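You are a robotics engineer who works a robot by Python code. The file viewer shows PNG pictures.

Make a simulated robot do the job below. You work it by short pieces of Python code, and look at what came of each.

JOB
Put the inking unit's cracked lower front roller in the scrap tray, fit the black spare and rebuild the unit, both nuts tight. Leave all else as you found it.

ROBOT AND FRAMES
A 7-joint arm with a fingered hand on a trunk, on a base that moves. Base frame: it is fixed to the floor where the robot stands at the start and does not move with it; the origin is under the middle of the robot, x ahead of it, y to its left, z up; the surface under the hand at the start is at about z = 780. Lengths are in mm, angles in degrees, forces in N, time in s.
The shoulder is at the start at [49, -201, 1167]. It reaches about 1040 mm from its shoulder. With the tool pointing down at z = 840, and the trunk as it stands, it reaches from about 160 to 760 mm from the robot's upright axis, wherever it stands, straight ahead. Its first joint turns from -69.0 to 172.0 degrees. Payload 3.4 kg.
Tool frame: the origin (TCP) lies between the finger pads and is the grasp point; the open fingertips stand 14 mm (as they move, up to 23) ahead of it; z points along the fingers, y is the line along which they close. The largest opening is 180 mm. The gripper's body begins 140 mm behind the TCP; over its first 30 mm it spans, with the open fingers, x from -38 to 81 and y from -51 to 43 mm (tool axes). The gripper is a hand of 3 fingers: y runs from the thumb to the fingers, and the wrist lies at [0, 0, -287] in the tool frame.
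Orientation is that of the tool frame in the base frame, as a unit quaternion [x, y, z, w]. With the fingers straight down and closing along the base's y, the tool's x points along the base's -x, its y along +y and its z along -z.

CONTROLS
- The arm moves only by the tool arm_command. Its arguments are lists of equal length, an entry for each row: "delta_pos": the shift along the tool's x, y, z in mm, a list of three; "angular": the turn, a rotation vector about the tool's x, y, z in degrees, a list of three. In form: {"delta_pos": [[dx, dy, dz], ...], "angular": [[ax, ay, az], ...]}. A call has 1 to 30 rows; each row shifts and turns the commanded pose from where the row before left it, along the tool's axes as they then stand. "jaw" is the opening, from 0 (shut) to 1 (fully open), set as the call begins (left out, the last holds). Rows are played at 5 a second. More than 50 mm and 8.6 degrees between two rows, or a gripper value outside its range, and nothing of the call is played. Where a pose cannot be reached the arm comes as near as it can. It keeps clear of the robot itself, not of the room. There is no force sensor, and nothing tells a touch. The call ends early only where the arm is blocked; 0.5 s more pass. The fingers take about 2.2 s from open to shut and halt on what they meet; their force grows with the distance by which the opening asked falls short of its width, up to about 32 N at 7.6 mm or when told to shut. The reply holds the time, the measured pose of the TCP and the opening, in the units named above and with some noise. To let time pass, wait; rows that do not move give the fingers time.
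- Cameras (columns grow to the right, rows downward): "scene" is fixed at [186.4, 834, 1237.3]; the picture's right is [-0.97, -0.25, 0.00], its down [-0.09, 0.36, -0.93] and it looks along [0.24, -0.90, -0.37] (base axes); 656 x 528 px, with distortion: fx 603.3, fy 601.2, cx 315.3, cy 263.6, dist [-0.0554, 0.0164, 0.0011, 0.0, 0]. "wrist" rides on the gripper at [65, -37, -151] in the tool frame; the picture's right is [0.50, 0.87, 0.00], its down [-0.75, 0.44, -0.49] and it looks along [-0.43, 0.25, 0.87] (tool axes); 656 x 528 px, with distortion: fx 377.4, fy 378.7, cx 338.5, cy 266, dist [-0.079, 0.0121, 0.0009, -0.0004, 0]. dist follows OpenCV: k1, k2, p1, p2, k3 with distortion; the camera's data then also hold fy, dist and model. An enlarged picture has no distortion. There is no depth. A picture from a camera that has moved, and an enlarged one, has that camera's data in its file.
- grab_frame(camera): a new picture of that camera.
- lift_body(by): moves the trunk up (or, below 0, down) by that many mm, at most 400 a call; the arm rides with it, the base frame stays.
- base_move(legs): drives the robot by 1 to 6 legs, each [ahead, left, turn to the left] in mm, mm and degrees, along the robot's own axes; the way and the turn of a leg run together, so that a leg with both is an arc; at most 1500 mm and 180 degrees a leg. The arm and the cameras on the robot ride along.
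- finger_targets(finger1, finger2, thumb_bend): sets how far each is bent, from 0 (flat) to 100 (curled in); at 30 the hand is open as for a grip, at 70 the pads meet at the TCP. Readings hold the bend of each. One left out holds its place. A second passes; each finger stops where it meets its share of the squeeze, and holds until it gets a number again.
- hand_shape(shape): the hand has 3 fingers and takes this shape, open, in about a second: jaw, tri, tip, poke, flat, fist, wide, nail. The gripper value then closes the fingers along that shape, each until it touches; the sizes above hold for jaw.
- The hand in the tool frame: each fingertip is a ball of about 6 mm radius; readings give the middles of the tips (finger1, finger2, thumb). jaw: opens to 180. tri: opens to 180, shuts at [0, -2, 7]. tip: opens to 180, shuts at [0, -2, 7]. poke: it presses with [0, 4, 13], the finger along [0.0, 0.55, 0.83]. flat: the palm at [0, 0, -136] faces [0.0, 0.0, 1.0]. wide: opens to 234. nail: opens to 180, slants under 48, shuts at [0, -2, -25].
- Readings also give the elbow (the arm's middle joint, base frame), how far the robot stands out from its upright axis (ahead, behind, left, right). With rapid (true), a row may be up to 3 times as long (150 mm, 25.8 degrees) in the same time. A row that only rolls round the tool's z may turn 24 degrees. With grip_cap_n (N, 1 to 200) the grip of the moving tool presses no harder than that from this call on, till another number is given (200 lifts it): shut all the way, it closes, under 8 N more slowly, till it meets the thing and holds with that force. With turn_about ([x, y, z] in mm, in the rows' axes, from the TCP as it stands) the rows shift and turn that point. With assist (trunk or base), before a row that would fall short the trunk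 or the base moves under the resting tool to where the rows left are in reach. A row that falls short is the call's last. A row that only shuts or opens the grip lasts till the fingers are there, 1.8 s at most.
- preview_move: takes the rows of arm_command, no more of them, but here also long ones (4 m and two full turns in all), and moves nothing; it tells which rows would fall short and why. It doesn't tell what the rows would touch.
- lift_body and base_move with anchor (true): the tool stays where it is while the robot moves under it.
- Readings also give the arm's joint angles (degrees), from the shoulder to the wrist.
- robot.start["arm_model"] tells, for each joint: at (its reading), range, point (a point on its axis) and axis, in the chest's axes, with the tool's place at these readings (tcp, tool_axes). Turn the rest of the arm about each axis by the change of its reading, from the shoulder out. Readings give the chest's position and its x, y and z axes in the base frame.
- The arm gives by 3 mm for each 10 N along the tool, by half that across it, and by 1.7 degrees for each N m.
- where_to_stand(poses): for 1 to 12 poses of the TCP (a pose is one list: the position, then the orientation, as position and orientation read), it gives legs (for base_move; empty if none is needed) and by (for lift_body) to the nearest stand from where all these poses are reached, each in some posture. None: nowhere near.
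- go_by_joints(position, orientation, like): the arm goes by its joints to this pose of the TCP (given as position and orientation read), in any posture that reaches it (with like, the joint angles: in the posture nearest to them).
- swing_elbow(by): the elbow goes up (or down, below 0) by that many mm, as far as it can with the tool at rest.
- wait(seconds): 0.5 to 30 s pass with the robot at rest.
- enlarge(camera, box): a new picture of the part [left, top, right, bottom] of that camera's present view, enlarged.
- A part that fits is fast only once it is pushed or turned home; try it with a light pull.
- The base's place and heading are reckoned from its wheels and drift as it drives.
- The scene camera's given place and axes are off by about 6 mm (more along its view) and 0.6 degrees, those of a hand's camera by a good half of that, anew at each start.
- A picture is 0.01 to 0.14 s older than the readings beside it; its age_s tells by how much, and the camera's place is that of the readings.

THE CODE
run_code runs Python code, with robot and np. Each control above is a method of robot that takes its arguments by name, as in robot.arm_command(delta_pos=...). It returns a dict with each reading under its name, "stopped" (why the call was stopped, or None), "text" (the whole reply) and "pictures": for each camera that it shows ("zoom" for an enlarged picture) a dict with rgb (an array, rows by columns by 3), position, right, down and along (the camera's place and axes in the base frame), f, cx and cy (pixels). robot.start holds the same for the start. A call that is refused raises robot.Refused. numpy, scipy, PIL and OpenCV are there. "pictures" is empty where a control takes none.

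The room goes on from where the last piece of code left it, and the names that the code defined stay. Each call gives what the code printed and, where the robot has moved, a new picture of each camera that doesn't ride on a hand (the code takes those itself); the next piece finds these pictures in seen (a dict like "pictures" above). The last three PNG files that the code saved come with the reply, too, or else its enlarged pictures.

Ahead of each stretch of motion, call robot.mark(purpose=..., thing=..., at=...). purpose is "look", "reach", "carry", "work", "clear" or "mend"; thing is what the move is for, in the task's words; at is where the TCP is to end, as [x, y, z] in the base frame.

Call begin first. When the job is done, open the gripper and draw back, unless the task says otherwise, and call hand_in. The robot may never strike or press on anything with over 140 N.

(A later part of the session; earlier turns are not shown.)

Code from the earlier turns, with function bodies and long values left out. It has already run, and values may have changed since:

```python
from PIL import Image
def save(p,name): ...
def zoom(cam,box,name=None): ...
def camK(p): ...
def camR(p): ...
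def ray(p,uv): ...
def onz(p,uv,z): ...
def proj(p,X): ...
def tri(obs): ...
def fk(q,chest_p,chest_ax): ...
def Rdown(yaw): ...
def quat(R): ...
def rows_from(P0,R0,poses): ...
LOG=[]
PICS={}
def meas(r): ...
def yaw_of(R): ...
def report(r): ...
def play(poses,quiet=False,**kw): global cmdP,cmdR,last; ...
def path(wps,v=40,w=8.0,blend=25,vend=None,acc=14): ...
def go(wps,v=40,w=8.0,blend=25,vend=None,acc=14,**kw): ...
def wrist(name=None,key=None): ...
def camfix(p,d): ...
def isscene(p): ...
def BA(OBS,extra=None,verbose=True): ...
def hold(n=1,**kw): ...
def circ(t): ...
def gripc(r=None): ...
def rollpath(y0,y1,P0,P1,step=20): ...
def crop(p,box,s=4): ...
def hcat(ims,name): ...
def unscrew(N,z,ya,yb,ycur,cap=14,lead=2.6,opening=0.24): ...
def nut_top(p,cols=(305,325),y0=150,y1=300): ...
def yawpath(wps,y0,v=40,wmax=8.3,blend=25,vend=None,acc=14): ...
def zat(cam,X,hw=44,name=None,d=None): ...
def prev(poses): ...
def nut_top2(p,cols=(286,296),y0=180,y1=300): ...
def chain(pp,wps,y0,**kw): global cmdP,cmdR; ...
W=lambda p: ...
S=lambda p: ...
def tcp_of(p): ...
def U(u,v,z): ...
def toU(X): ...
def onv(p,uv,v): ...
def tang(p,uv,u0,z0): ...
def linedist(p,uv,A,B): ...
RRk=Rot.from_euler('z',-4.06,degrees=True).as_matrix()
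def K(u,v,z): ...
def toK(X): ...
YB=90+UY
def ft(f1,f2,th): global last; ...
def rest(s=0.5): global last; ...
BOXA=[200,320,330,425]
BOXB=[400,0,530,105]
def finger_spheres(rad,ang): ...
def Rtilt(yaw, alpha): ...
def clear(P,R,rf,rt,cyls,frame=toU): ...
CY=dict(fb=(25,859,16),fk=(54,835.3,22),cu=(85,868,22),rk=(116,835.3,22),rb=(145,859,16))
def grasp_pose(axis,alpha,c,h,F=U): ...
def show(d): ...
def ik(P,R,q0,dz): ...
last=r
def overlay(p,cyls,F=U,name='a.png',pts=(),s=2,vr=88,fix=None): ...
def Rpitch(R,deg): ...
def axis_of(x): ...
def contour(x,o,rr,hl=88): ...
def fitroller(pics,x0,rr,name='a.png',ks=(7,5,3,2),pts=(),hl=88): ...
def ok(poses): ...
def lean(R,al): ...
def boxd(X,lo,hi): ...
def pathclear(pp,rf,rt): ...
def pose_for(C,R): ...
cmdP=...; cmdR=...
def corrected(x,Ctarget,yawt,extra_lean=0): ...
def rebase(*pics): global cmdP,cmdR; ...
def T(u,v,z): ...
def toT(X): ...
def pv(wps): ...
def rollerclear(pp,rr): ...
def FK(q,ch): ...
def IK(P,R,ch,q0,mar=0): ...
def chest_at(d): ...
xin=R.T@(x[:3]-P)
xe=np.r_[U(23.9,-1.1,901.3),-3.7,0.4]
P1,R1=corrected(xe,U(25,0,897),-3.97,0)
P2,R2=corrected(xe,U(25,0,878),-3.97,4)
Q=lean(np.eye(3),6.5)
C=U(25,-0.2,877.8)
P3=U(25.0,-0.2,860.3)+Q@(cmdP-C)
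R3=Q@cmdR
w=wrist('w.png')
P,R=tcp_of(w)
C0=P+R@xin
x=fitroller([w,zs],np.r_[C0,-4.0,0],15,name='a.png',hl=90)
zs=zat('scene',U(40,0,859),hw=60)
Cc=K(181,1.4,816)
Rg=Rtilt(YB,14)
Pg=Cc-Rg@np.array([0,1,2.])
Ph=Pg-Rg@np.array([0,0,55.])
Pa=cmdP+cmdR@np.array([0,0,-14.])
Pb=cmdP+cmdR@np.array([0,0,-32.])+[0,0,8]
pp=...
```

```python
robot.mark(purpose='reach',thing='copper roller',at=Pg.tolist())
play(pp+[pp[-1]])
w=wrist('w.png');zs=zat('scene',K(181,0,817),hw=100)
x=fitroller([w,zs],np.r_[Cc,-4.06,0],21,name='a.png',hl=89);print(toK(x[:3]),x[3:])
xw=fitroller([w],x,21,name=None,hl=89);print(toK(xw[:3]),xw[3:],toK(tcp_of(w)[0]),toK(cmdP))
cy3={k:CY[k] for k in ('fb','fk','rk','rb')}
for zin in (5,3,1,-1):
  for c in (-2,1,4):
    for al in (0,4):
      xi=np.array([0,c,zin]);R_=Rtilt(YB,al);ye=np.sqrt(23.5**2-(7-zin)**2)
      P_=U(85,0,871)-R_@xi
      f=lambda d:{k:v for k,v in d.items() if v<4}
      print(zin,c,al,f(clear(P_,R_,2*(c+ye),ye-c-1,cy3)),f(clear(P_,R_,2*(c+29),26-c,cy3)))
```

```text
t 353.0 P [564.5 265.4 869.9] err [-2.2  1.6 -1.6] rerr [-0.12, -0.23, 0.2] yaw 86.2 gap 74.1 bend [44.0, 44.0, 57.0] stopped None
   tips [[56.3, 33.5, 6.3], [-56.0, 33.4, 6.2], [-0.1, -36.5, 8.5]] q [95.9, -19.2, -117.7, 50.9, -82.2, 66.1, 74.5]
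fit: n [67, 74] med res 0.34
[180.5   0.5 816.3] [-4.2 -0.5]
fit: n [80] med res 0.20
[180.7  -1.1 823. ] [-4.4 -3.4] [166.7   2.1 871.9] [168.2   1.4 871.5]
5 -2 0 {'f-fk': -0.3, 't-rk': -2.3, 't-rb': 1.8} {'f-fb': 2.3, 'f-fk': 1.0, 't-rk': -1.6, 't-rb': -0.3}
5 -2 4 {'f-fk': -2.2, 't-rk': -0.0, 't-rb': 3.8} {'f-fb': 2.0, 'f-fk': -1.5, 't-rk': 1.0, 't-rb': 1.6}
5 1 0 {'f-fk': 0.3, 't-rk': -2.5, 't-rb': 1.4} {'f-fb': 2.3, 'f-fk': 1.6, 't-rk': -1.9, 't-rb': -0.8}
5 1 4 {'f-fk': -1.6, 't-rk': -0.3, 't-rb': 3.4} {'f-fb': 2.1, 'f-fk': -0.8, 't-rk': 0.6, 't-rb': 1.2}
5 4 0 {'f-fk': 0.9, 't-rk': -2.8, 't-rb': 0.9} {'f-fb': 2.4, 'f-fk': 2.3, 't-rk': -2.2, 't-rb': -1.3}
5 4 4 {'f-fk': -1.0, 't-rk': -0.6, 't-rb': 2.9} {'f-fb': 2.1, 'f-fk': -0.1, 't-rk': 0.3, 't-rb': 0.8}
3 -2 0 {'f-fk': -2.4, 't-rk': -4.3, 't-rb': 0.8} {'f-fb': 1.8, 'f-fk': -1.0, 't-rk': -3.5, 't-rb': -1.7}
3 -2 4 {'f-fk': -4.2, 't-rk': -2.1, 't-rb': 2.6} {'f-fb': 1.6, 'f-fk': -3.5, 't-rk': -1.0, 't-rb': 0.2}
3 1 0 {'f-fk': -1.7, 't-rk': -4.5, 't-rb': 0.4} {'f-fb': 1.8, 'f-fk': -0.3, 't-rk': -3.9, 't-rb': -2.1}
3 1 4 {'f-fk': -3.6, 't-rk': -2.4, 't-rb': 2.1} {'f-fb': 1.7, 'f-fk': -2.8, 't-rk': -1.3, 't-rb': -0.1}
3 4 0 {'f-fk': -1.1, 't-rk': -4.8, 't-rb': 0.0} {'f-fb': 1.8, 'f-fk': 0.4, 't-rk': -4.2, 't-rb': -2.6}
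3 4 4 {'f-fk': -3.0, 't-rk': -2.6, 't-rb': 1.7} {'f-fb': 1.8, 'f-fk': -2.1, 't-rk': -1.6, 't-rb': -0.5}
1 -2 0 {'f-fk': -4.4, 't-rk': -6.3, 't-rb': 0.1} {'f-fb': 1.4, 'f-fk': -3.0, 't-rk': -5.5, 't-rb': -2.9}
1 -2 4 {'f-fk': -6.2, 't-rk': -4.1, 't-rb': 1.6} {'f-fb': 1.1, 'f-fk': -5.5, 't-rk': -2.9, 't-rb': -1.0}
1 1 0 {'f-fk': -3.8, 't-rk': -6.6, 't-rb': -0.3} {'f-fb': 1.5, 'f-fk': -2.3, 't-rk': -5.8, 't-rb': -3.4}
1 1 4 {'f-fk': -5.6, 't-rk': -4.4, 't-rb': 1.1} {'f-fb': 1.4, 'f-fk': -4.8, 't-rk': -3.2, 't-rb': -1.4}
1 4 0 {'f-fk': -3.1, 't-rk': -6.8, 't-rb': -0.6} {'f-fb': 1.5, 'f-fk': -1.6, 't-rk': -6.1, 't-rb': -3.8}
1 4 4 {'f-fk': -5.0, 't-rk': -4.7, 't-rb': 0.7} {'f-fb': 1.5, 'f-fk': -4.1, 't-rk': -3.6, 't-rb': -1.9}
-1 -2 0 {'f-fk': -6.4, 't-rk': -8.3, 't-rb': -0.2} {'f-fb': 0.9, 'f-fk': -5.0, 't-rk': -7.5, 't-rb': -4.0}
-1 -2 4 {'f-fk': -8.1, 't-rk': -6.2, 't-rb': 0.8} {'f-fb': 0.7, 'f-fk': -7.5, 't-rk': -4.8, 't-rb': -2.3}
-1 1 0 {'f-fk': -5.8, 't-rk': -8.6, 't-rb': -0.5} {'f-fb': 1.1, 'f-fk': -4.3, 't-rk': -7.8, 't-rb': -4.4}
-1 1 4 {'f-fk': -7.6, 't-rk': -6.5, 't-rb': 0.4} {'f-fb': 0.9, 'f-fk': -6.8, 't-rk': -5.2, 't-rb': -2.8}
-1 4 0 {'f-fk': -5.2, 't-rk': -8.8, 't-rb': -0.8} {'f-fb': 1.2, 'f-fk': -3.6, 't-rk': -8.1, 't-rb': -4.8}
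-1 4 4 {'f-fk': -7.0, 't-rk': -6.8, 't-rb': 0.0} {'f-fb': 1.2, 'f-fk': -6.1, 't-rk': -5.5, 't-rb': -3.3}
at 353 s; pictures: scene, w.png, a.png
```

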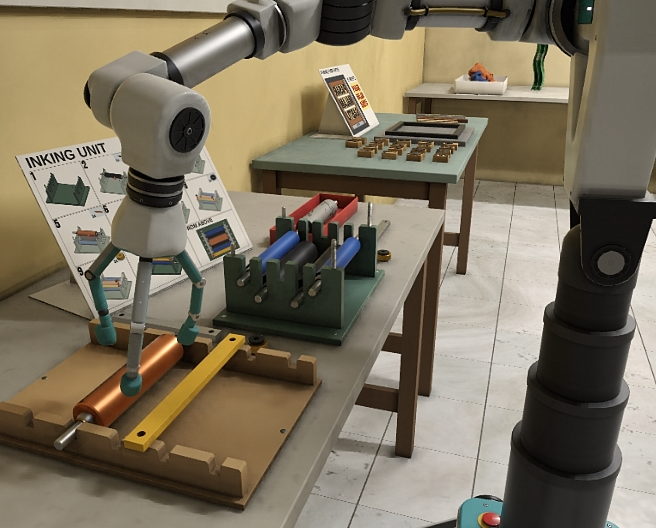

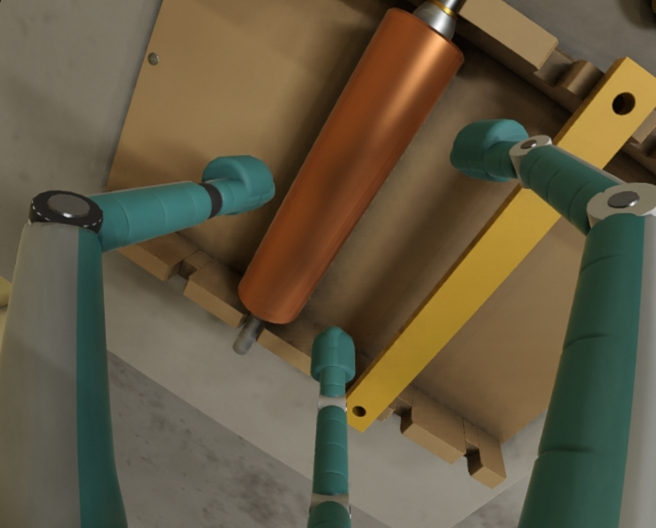

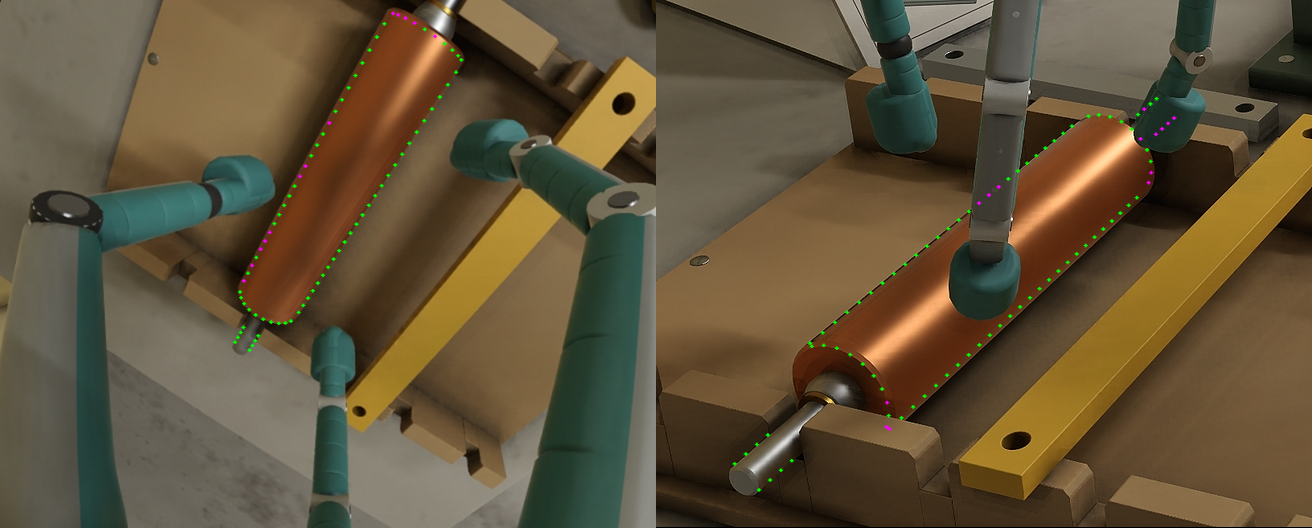

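```python
Cc=K(180.6,0,816.3);Rg=Rtilt(YB-0.3,14);Pg=Cc-Rg@np.array([0,1,0.])+RRk@np.array([1.8,-1.0,0.3])
pp=path([(Pg-Rg@np.array([0,0,28.]),Rg),(Pg,Rg)],v=20,vend=5,blend=10);assert ok(pp)
play(pp+[pp[-1]])
w=wrist('w.png');zs=zat('scene',K(181,0,817),hw=100)
x=fitroller([w,zs],np.r_[Cc,-4.1,0],21.7,name='a.png',hl=89);print(toK(x[:3]),x[3:])
P,R=tcp_of(w);xi=R.T@(x[:3]-P);print('in hand',xi)
if abs(xi[0])<2.5 and -2<xi[1]<3.5 and xi[2]<2.5:
    ft(54,54,65);rest(1.0)
    w=wrist('w.png');zs=zat('scene',K(181,0,817),hw=100)
    x=fitroller([w,zs],x,21.7,name='a.png',hl=89);print(toK(x[:3]),x[3:])
    P,R=tcp_of(w);xi=R.T@(x[:3]-P);print('in hand',xi,toK(P))
```

```text
t 354.3 P [580.2 264.5 816. ] err [-1.4  4.2 -0.8] rerr [-0.19, -0.22, 0.49] yaw 86.2 gap 74.1 bend [44.0, 44.0, 57.0] stopped None
   tips [[56.3, 33.5, 6.3], [-56.0, 33.4, 6.2], [-0.1, -36.5, 8.5]] q [88.0, -20.5, -117.0, 43.1, -87.3, 64.8, 70.8]
fit: n [76, 70] med res 0.32
[179.4  -0.2 816.4] [-4.   0.1]
in hand [2.2 0.7 0.8]
t 356.1 P [579.2 263.7 813.5] err [-2.4  3.4 -3.3] rerr [-0.17, 0.11, 0.41] yaw 86.2 gap 43.4 bend [54.0, 54.0, 64.0] stopped None
   tips [[36.6, 23.9, 6.4], [-36.3, 22.5, 7.3], [0.4, -23.2, 9.2]] q [87.9, -20.6, -117.0, 43.1, -87.3, 64.8, 70.8]
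t 357.1 P [579.2 263.8 813.6] err [-2.4  3.5 -3.2] rerr [-0.09, 0.03, 0.42] yaw 86.2 gap 43.4 bend [54.0, 54.0, 64.0] stopped None
   tips [[36.6, 23.9, 6.4], [-36.3, 22.5, 7.3], [0.4, -23.2, 9.2]] q [87.9, -20.6, -117.0, 43.1, -87.3, 64.8, 70.9]
fit: n [68, 64] med res 0.27
[181.9   1.  816. ] [-4.1 -0.1]
in hand [ 1.4 -0.5 -0.9] [181.6   2.4 815. ]
at 357 s; pictures: scene, w.png, a.png
```

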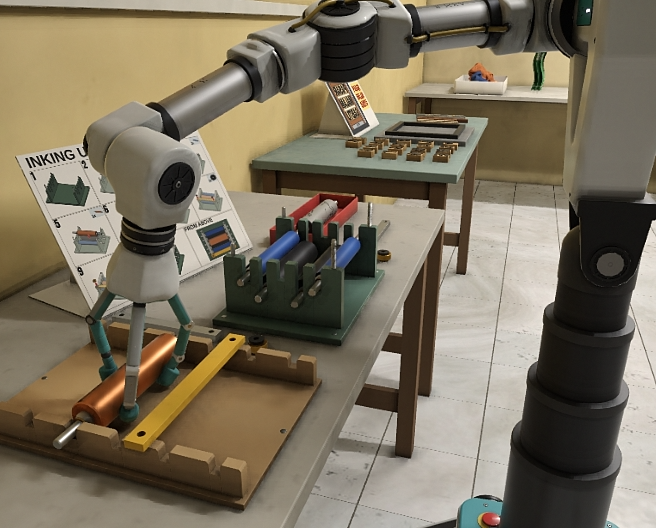

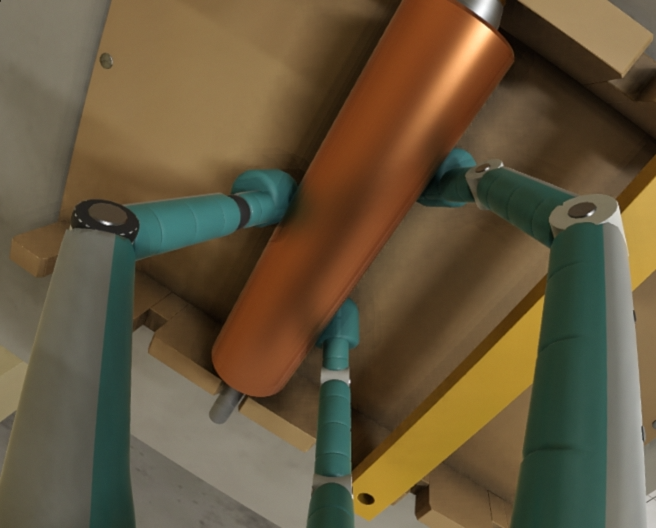

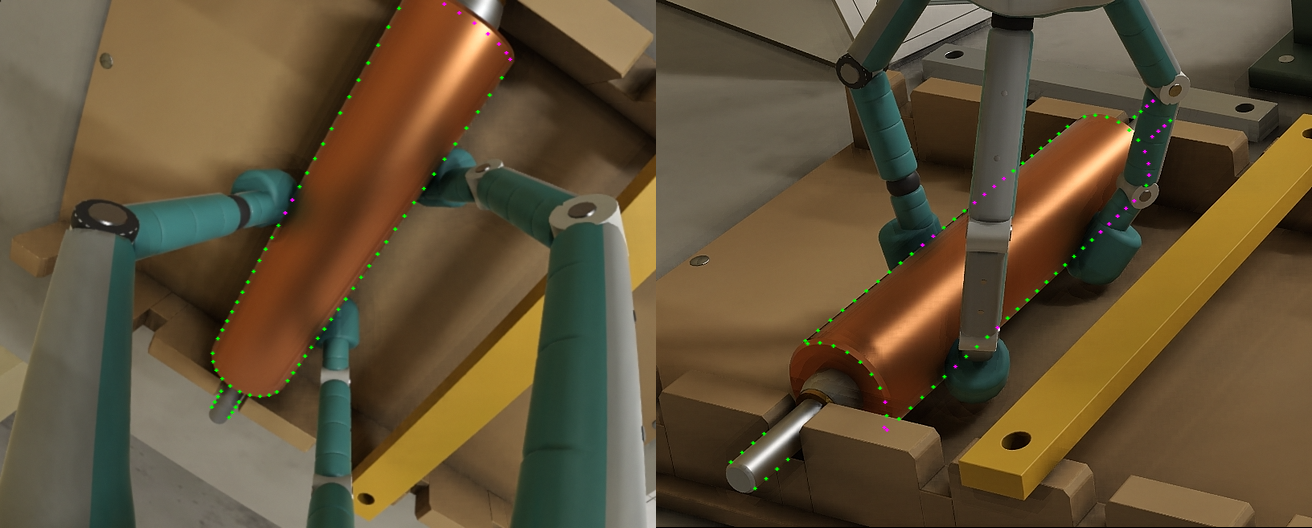

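```python
ft(55,55,66.5)
xin=np.array([1.4,-0.5,0.])
robot.mark(purpose='carry',thing='copper roller',at=pose_for(U(85,0,872),Rtilt(YB,2))[0].tolist())
pp=path([(cmdP+[0,0,25],cmdR),(cmdP+[-4,-2,70],lean(cmdR,1))],v=22,acc=5,blend=12,vend=7);assert ok(pp)
play(pp+[pp[-1]])
w=wrist('w.png');P,R=tcp_of(w);C0=P+R@xin;zs=zat('scene',C0,hw=110)
x=fitroller([w,zs],np.r_[C0,-4.06,0],21.5,name='a.png',hl=89);print(toK(x[:3]),x[3:])
print('in hand',R.T@(x[:3]-P))
```

```text
t 358.0 P [579.4 264.1 813.9] err [-2.2  3.8 -2.9] rerr [-0.1, -0.13, 0.42] yaw 86.2 gap 43.3 bend [54.0, 54.0, 65.0] stopped None
   tips [[36.6, 23.9, 6.4], [-36.1, 22.9, 7.8], [-0.2, -21.9, 9.4]] q [88.0, -20.5, -117.0, 43.1, -87.3, 64.8, 70.8]
t 360.4 P [575.7 262.  884.2] err [-1.9  3.7 -2.6] rerr [-0.15, -0.2, 0.41] yaw 86.1 gap 43.0 bend [54.0, 54.0, 64.0] stopped None
   tips [[35.8, 21.9, 7.4], [-36.4, 22.2, 7.2], [-0.2, -24.4, 8.3]] q [95.9, -17.7, -113.7, 51.6, -86.1, 68.5, 74.4]
fit: n [72, 68] med res 0.26
[178.2  -2.6 888.2] [-4.  -0.7]
in hand [ 1.8 -2.  -2.1]
at 360 s; pictures: scene, w.png, a.png
```

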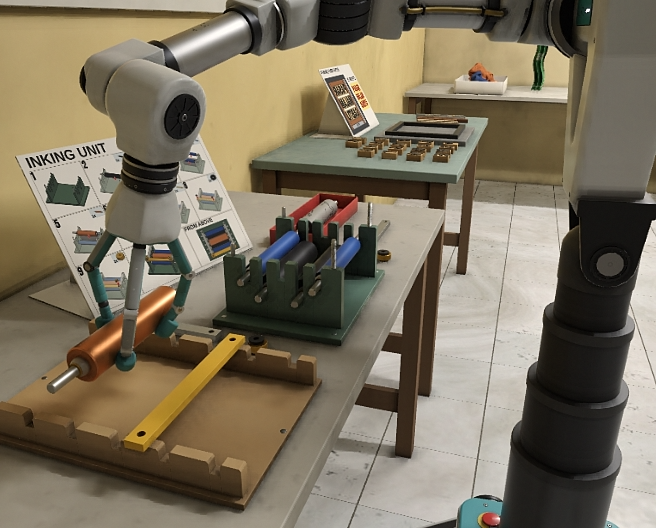

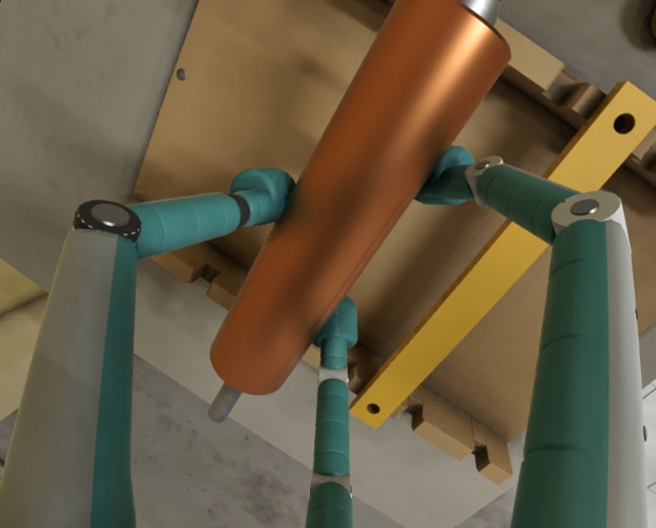

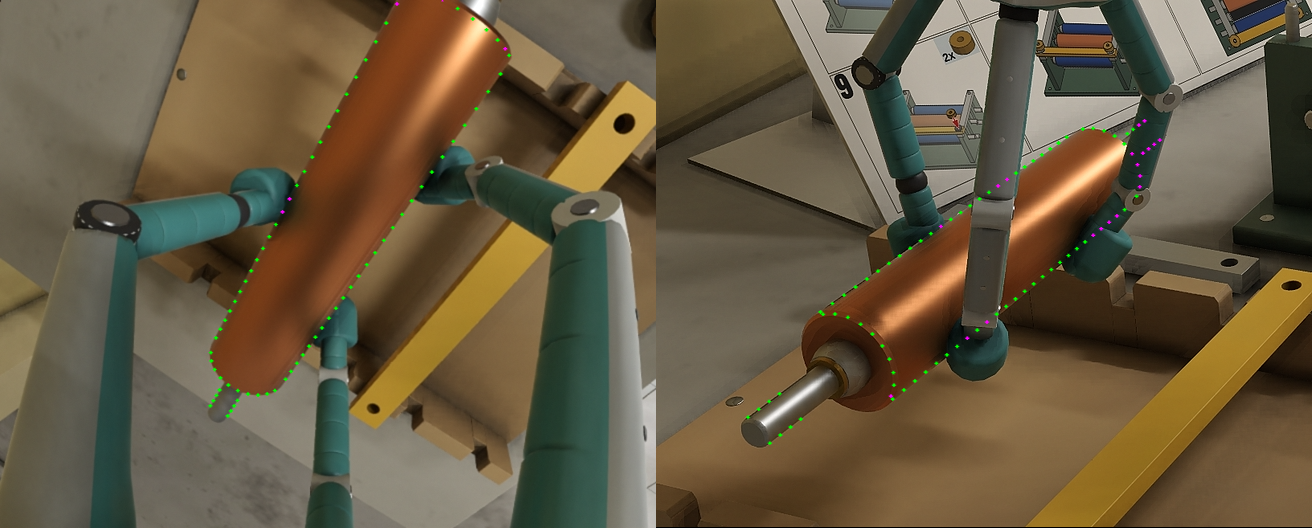

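```python
xin=np.array([1.8,-1.8,-1.5])
wps=[pose_for(K(160,-40,962),Rtilt(YB,14)),pose_for(U(100,160,975),Rtilt(YB,10)),pose_for(U(85,0,965),Rtilt(YB,4)),pose_for(U(85,0,914),Rtilt(YB,2.5))]
pp=path(wps,v=28,acc=5,blend=30,vend=5);print(len(pp),pathclear(pp,42,23),rollerclear(pp,22));assert ok(pp)
play(pp+[pp[-1]])
w=wrist('w.png');P,R=tcp_of(w);C0=P+R@xin;zs=zat('scene',C0,hw=70)
x=fitroller([w,zs],np.r_[C0,-4.0,0],21.5,name='a.png',hl=89);print(toU(x[:3]),x[3:])
print('in hand',R.T@(x[:3]-P),toU(P),toU(meas(last)[0]))
zc=toU(x[:3])[2]
overlay(zs,[],name='b.png',pts=[U(85,140,zc),U(85,-140,zc),U(94.5,118,891),U(75.5,118,891),U(0,-110,937.7),U(0,110,937.7)])
```

```text
22 (np.float64(45.4), 'plateL', 21) (np.float64(12.0), 21)
t 365.9 P [ 450.6 -109.1  909.6] err [-1.2 -0.4 -2.8] rerr [0.08, -0.1, 0.16] yaw 86.2 gap 42.4 bend [54.0, 55.0, 64.0] stopped None
   tips [[36.5, 20.8, 5.3], [-35.2, 20.8, 7.2], [-0.2, -24.4, 8.3]] q [107.6, 38.9, -119.0, 110.4, -87.3, 67.7, 72.2]
fit: n [71, 72] med res 0.24
[ 84.7  -0.9 914.4] [-3.9 -0.2]
in hand [ 2.6 -2.5 -3. ] [ 82.4   1.7 911.3] [ 82.1   1.3 909.6]
at 366 s; pictures: scene, w.png, a.png, b.png
```

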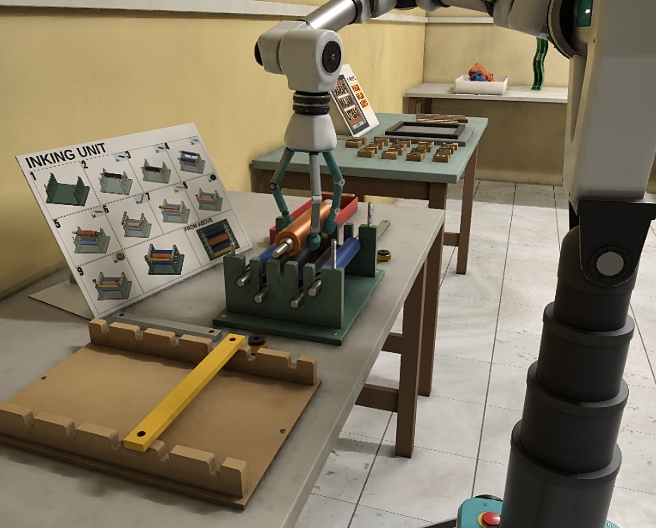

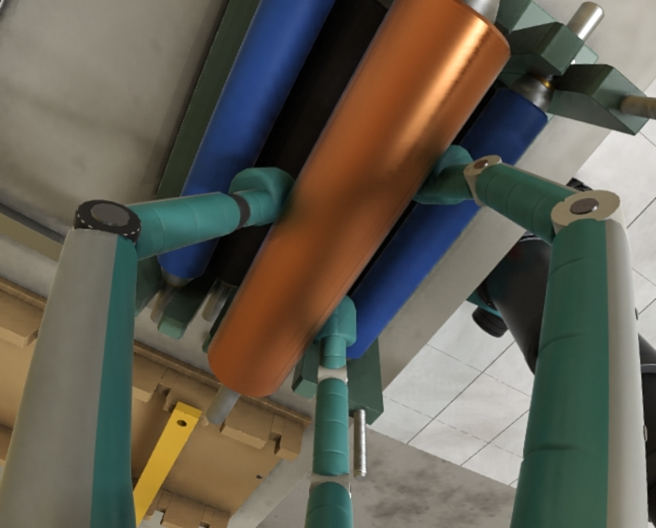

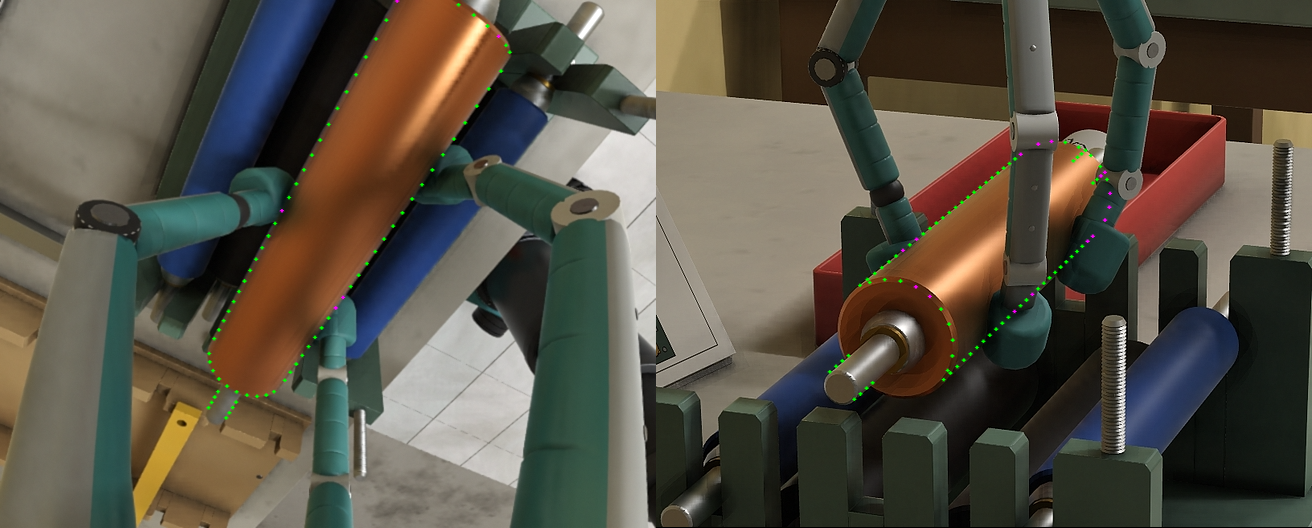

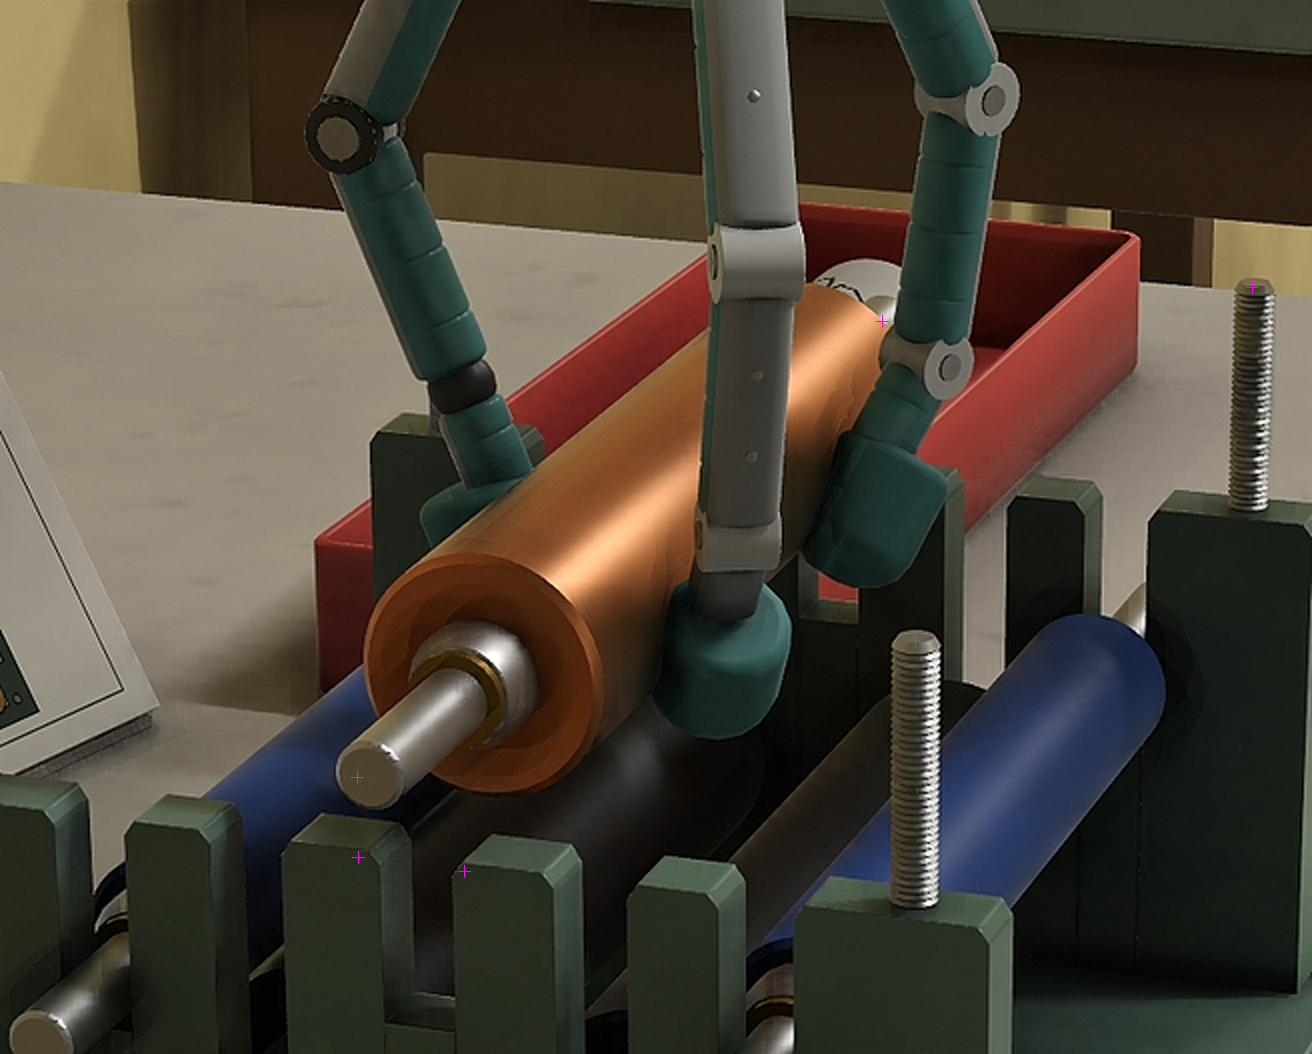

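```python
xin=R.T@(x[:3]-P)
for z in (878,880,882):
    P_,R_=pose_for(U(85,0,z),Rtilt(YB,2.5));f=lambda d:{k:v for k,v in d.items() if v<5}
    print(z,f(clear(P_,R_,42,23.5,cy3)),f(clear(P_,R_,55,29,cy3)))
P1,R1=corrected(x,U(85.3,0,899),-3.97,0);P2,R2=corrected(x,U(85.3,0,881),-3.97,0)
pp=path([(P1,R1),(P2,R2)],v=7,acc=4,blend=2,vend=3);print(len(pp));assert ok(pp)
play(pp+[pp[-1]])
w=wrist('w.png');P,R=tcp_of(w);C0=P+R@xin;zs=zat('scene',C0,hw=70)
x=fitroller([w,zs],np.r_[C0,-4.0,0],21.5,name='a.png',hl=89);print(toU(x[:3]),x[3:])
print('in hand',R.T@(x[:3]-P),toU(P),toU(meas(last)[0]))
```

```text
878 {'f-fk': -2.5, 't-rk': -2.0, 't-rb': 3.1} {'f-fb': 1.3, 'f-fk': -1.3, 't-rk': -0.6, 't-rb': -0.3}
880 {'f-fk': -0.5, 't-rk': 0.0, 't-rb': 4.4} {'f-fb': 1.8, 'f-fk': 0.6, 't-rk': 1.3, 't-rb': 1.0}
882 {'f-fk': 1.4, 't-rk': 2.0} {'f-fb': 2.3, 'f-fk': 2.6, 't-rk': 3.3, 't-rb': 2.1}
6
t 367.5 P [ 450.3 -107.9  877.4] err [-2.1 -0.1 -1.7] rerr [-0.25, 0.0, 0.24] yaw 86.2 gap 42.4 bend [55.0, 55.0, 64.0] stopped None
   tips [[36.5, 20.8, 5.3], [-35.1, 20.2, 6.9], [-0.2, -24.4, 8.3]] q [104.2, 37.7, -119.9, 109.1, -90.4, 65.3, 73.2]
fit: n [70, 72] med res 0.25
[ 84.6   1.1 881.4] [-4.   0.1]
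in hand [ 2.8 -2.7 -3.3] [ 82.    3.9 878. ] [ 81.7   2.5 877.4]
at 367 s; pictures: scene, w.png, a.png
```

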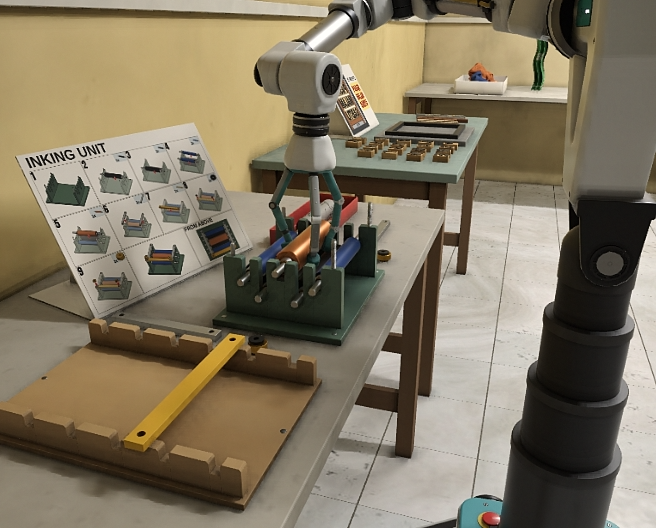

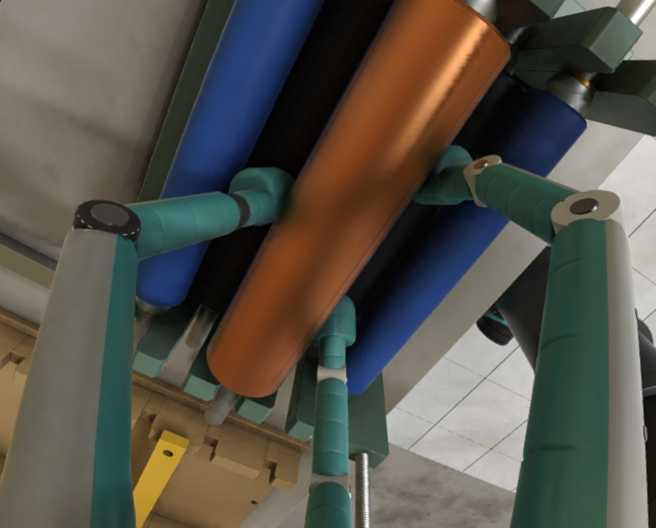

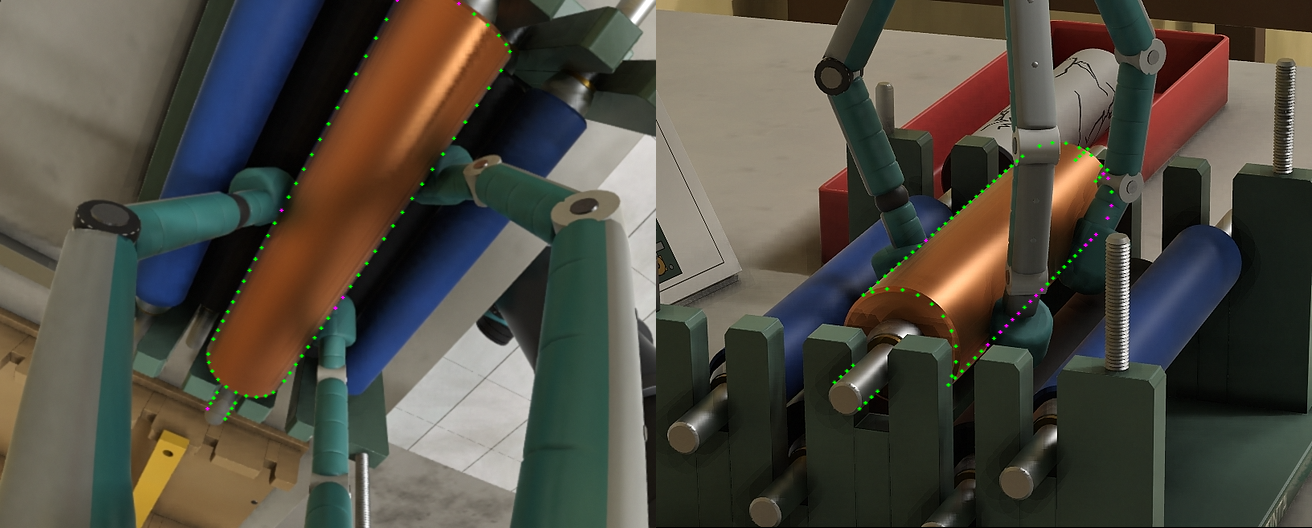

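```python
P3=cmdP+[0,0,-3.0];play([(P3,cmdR)]*2)
robot.mark(purpose='clear',thing='copper roller',at=(cmdP+[0,0,60]).tolist())
ft(49,49,60)
w=wrist('w.png');zs=zat('scene',U(85,0,868),hw=70)
overlay(w,[CY['cu'],CY['fb'],CY['rb']],name='a.png');overlay(zs,[CY['cu']],name='b.png',pts=[U(85,140,868),U(25,140,859),U(145,140,859)])
```

```text
t 368.1 P [ 449.4 -105.6  875.1] err [-3.   2.2 -1. ] rerr [-0.18, -0.24, 0.4] yaw 86.4 gap 42.4 bend [55.0, 55.0, 64.0] stopped None
   tips [[36.5, 20.8, 5.3], [-35.1, 20.2, 6.9], [-0.2, -24.4, 8.3]] q [104.0, 37.7, -120.0, 109.1, -90.7, 65.2, 73.4]
t 369.5 P [ 449.5 -105.5  875.5] err [-2.9  2.3 -0.6] rerr [-0.09, -0.16, 0.41] yaw 86.4 gap 57.7 bend [49.0, 49.0, 60.0] stopped None
   tips [[46.3, 26.8, 7.1], [-46.9, 26.8, 7.9], [-0.2, -29.1, 7.0]] q [104.0, 37.8, -119.9, 109.1, -90.6, 65.1, 73.2]
at 370 s; pictures: scene, w.png, a.png, b.png
```

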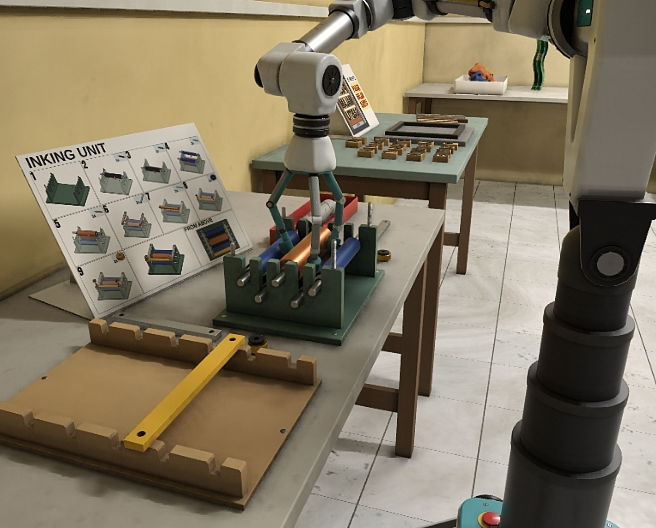

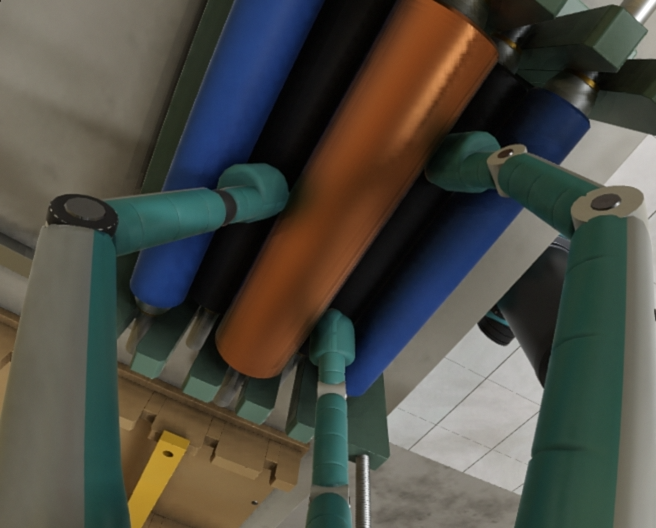

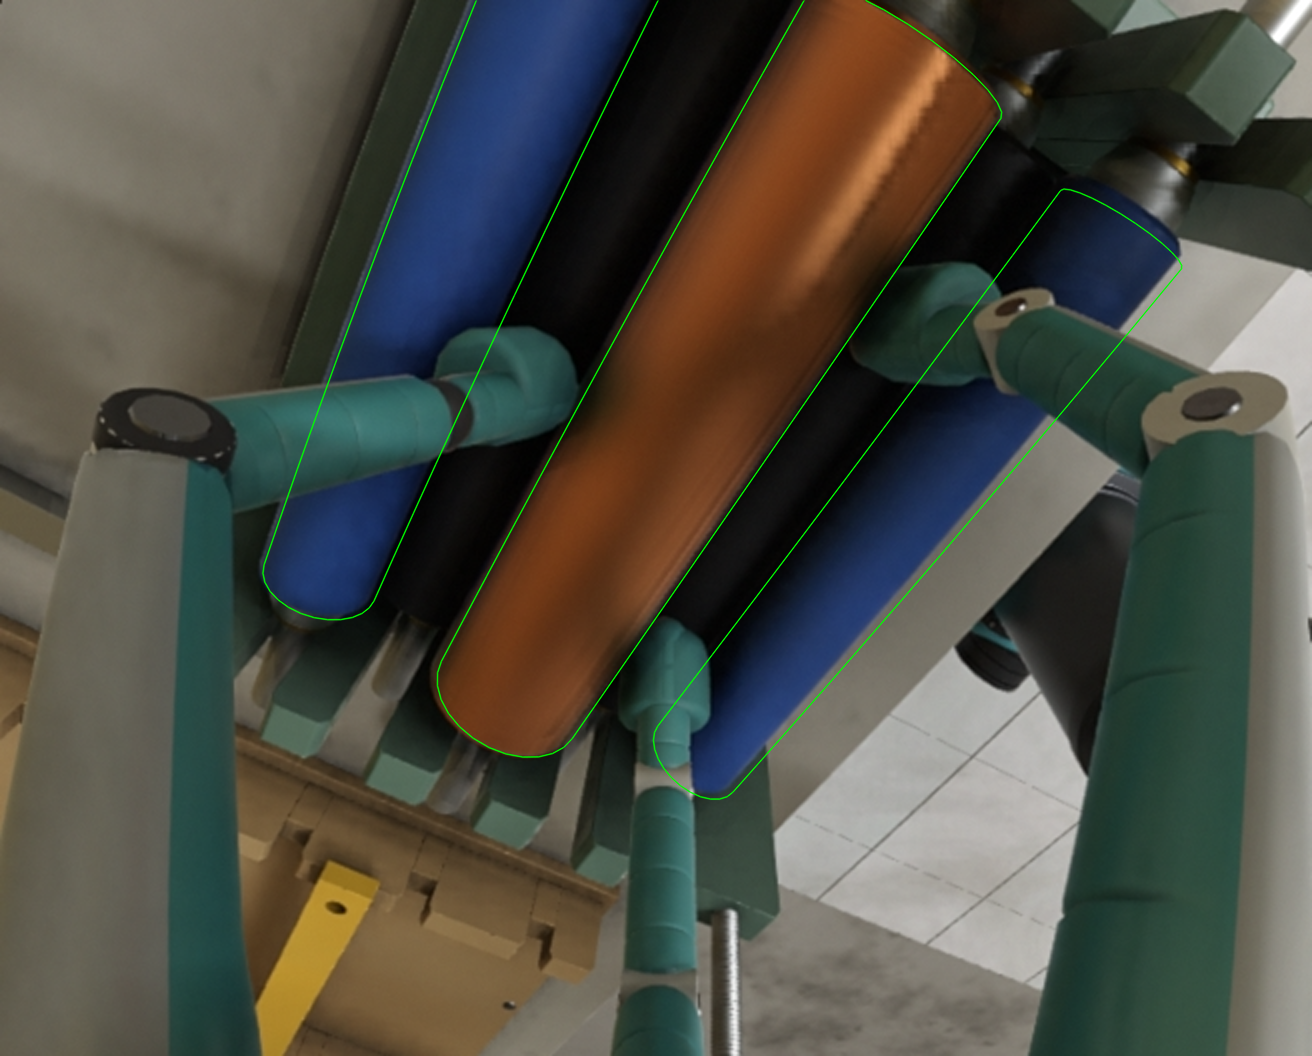

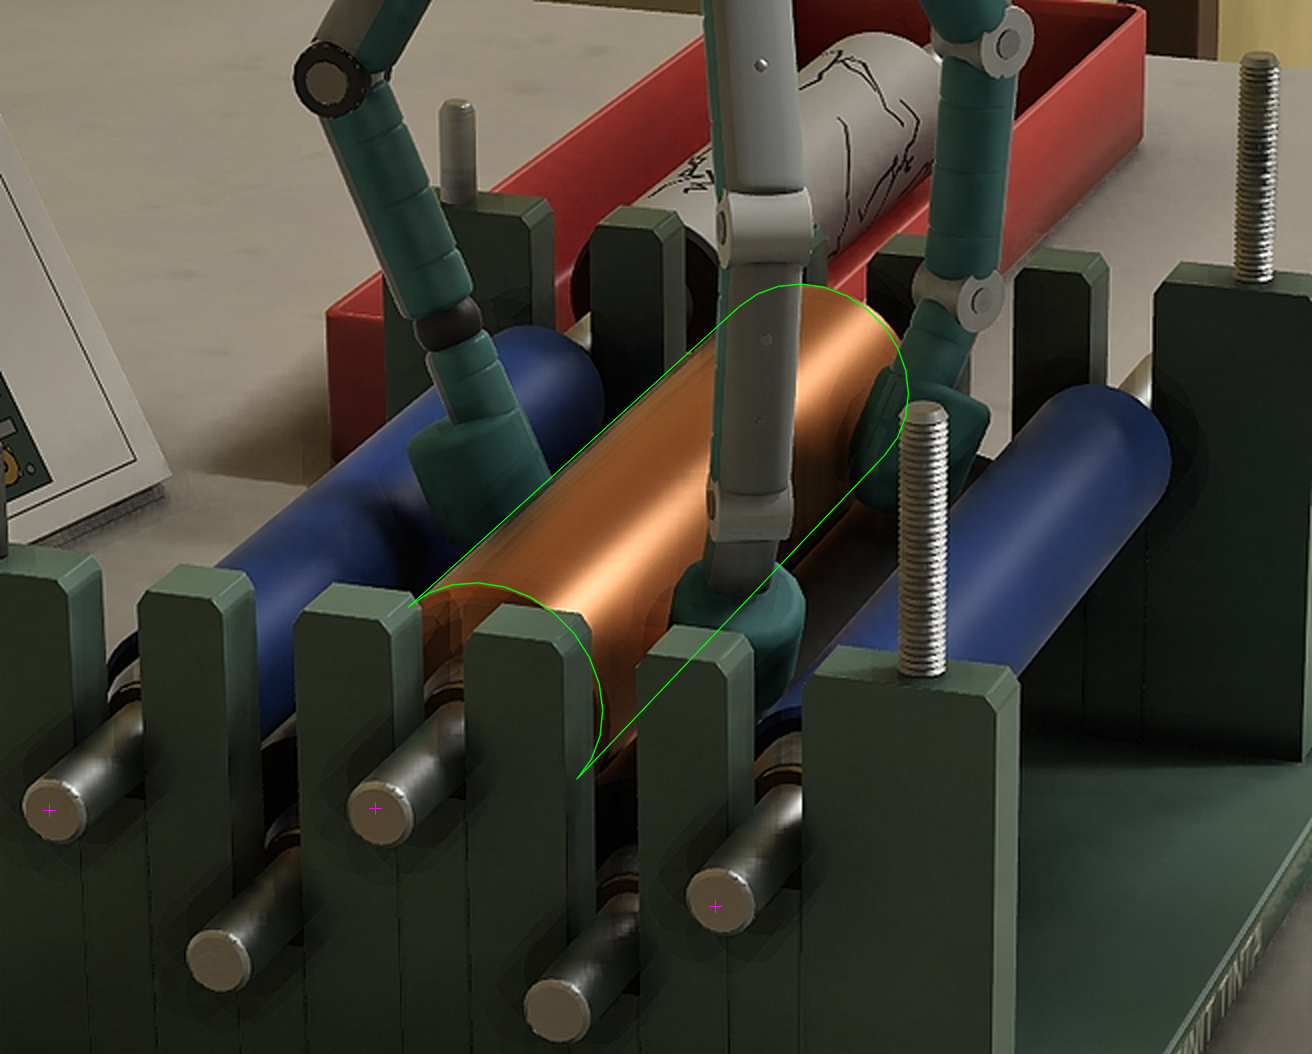

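```python
print(list(PICS.keys()))
for nm in ('GL_tab','GL_cmd','GR_tab','GR_cmd','YB_rack','YB_cmd'):
    P_,R_=globals()[nm];print(nm,np.round(P_,1),np.round(toU(P_),1),'yaw %.1f'%yaw_of(R_),'tilt',np.round(R_[:,2],3))
print(BOXA,BOXB)
for i,e in enumerate(LOG):
    if 195<e[2]['t']<262:
        P_,R_=meas(e[2]);print(i,e[2]['t'],np.round(e[0],1),'meas',P_,np.round(toU(P_),1),'yaw %.1f'%yaw_of(e[1]),e[2]['bend'],e[2]['finger_gap'],e[2]['shape'])
hcat([Image.fromarray(np.asarray(PICS[k]['rgb']).astype(np.uint8)) for k in ('gl4','gl5')],'a.png')
hcat([Image.fromarray(np.asarray(PICS[k]['rgb']).astype(np.uint8)) for k in ('gl1','gl1a','gl1b')],'b.png')
zs=zat('scene',np.array([600,63,790.]),hw=100,name='z.png')
```

```text
['w1', 'w2', 'w3', 'w9', 'w10']
Traceback (most recent call last):
  File "code157", line 3, in <module>
    P_,R_=globals()[nm];print(nm,np.round(P_,1),np.round(toU(P_),1),'yaw %.1f'%yaw_of(R_),'tilt',np.round(R_[:,2],3))
    ^^^^^
ValueError: too many values to unpack (expected 2)
at 370 s; pictures: none, as the robot has not moved
```

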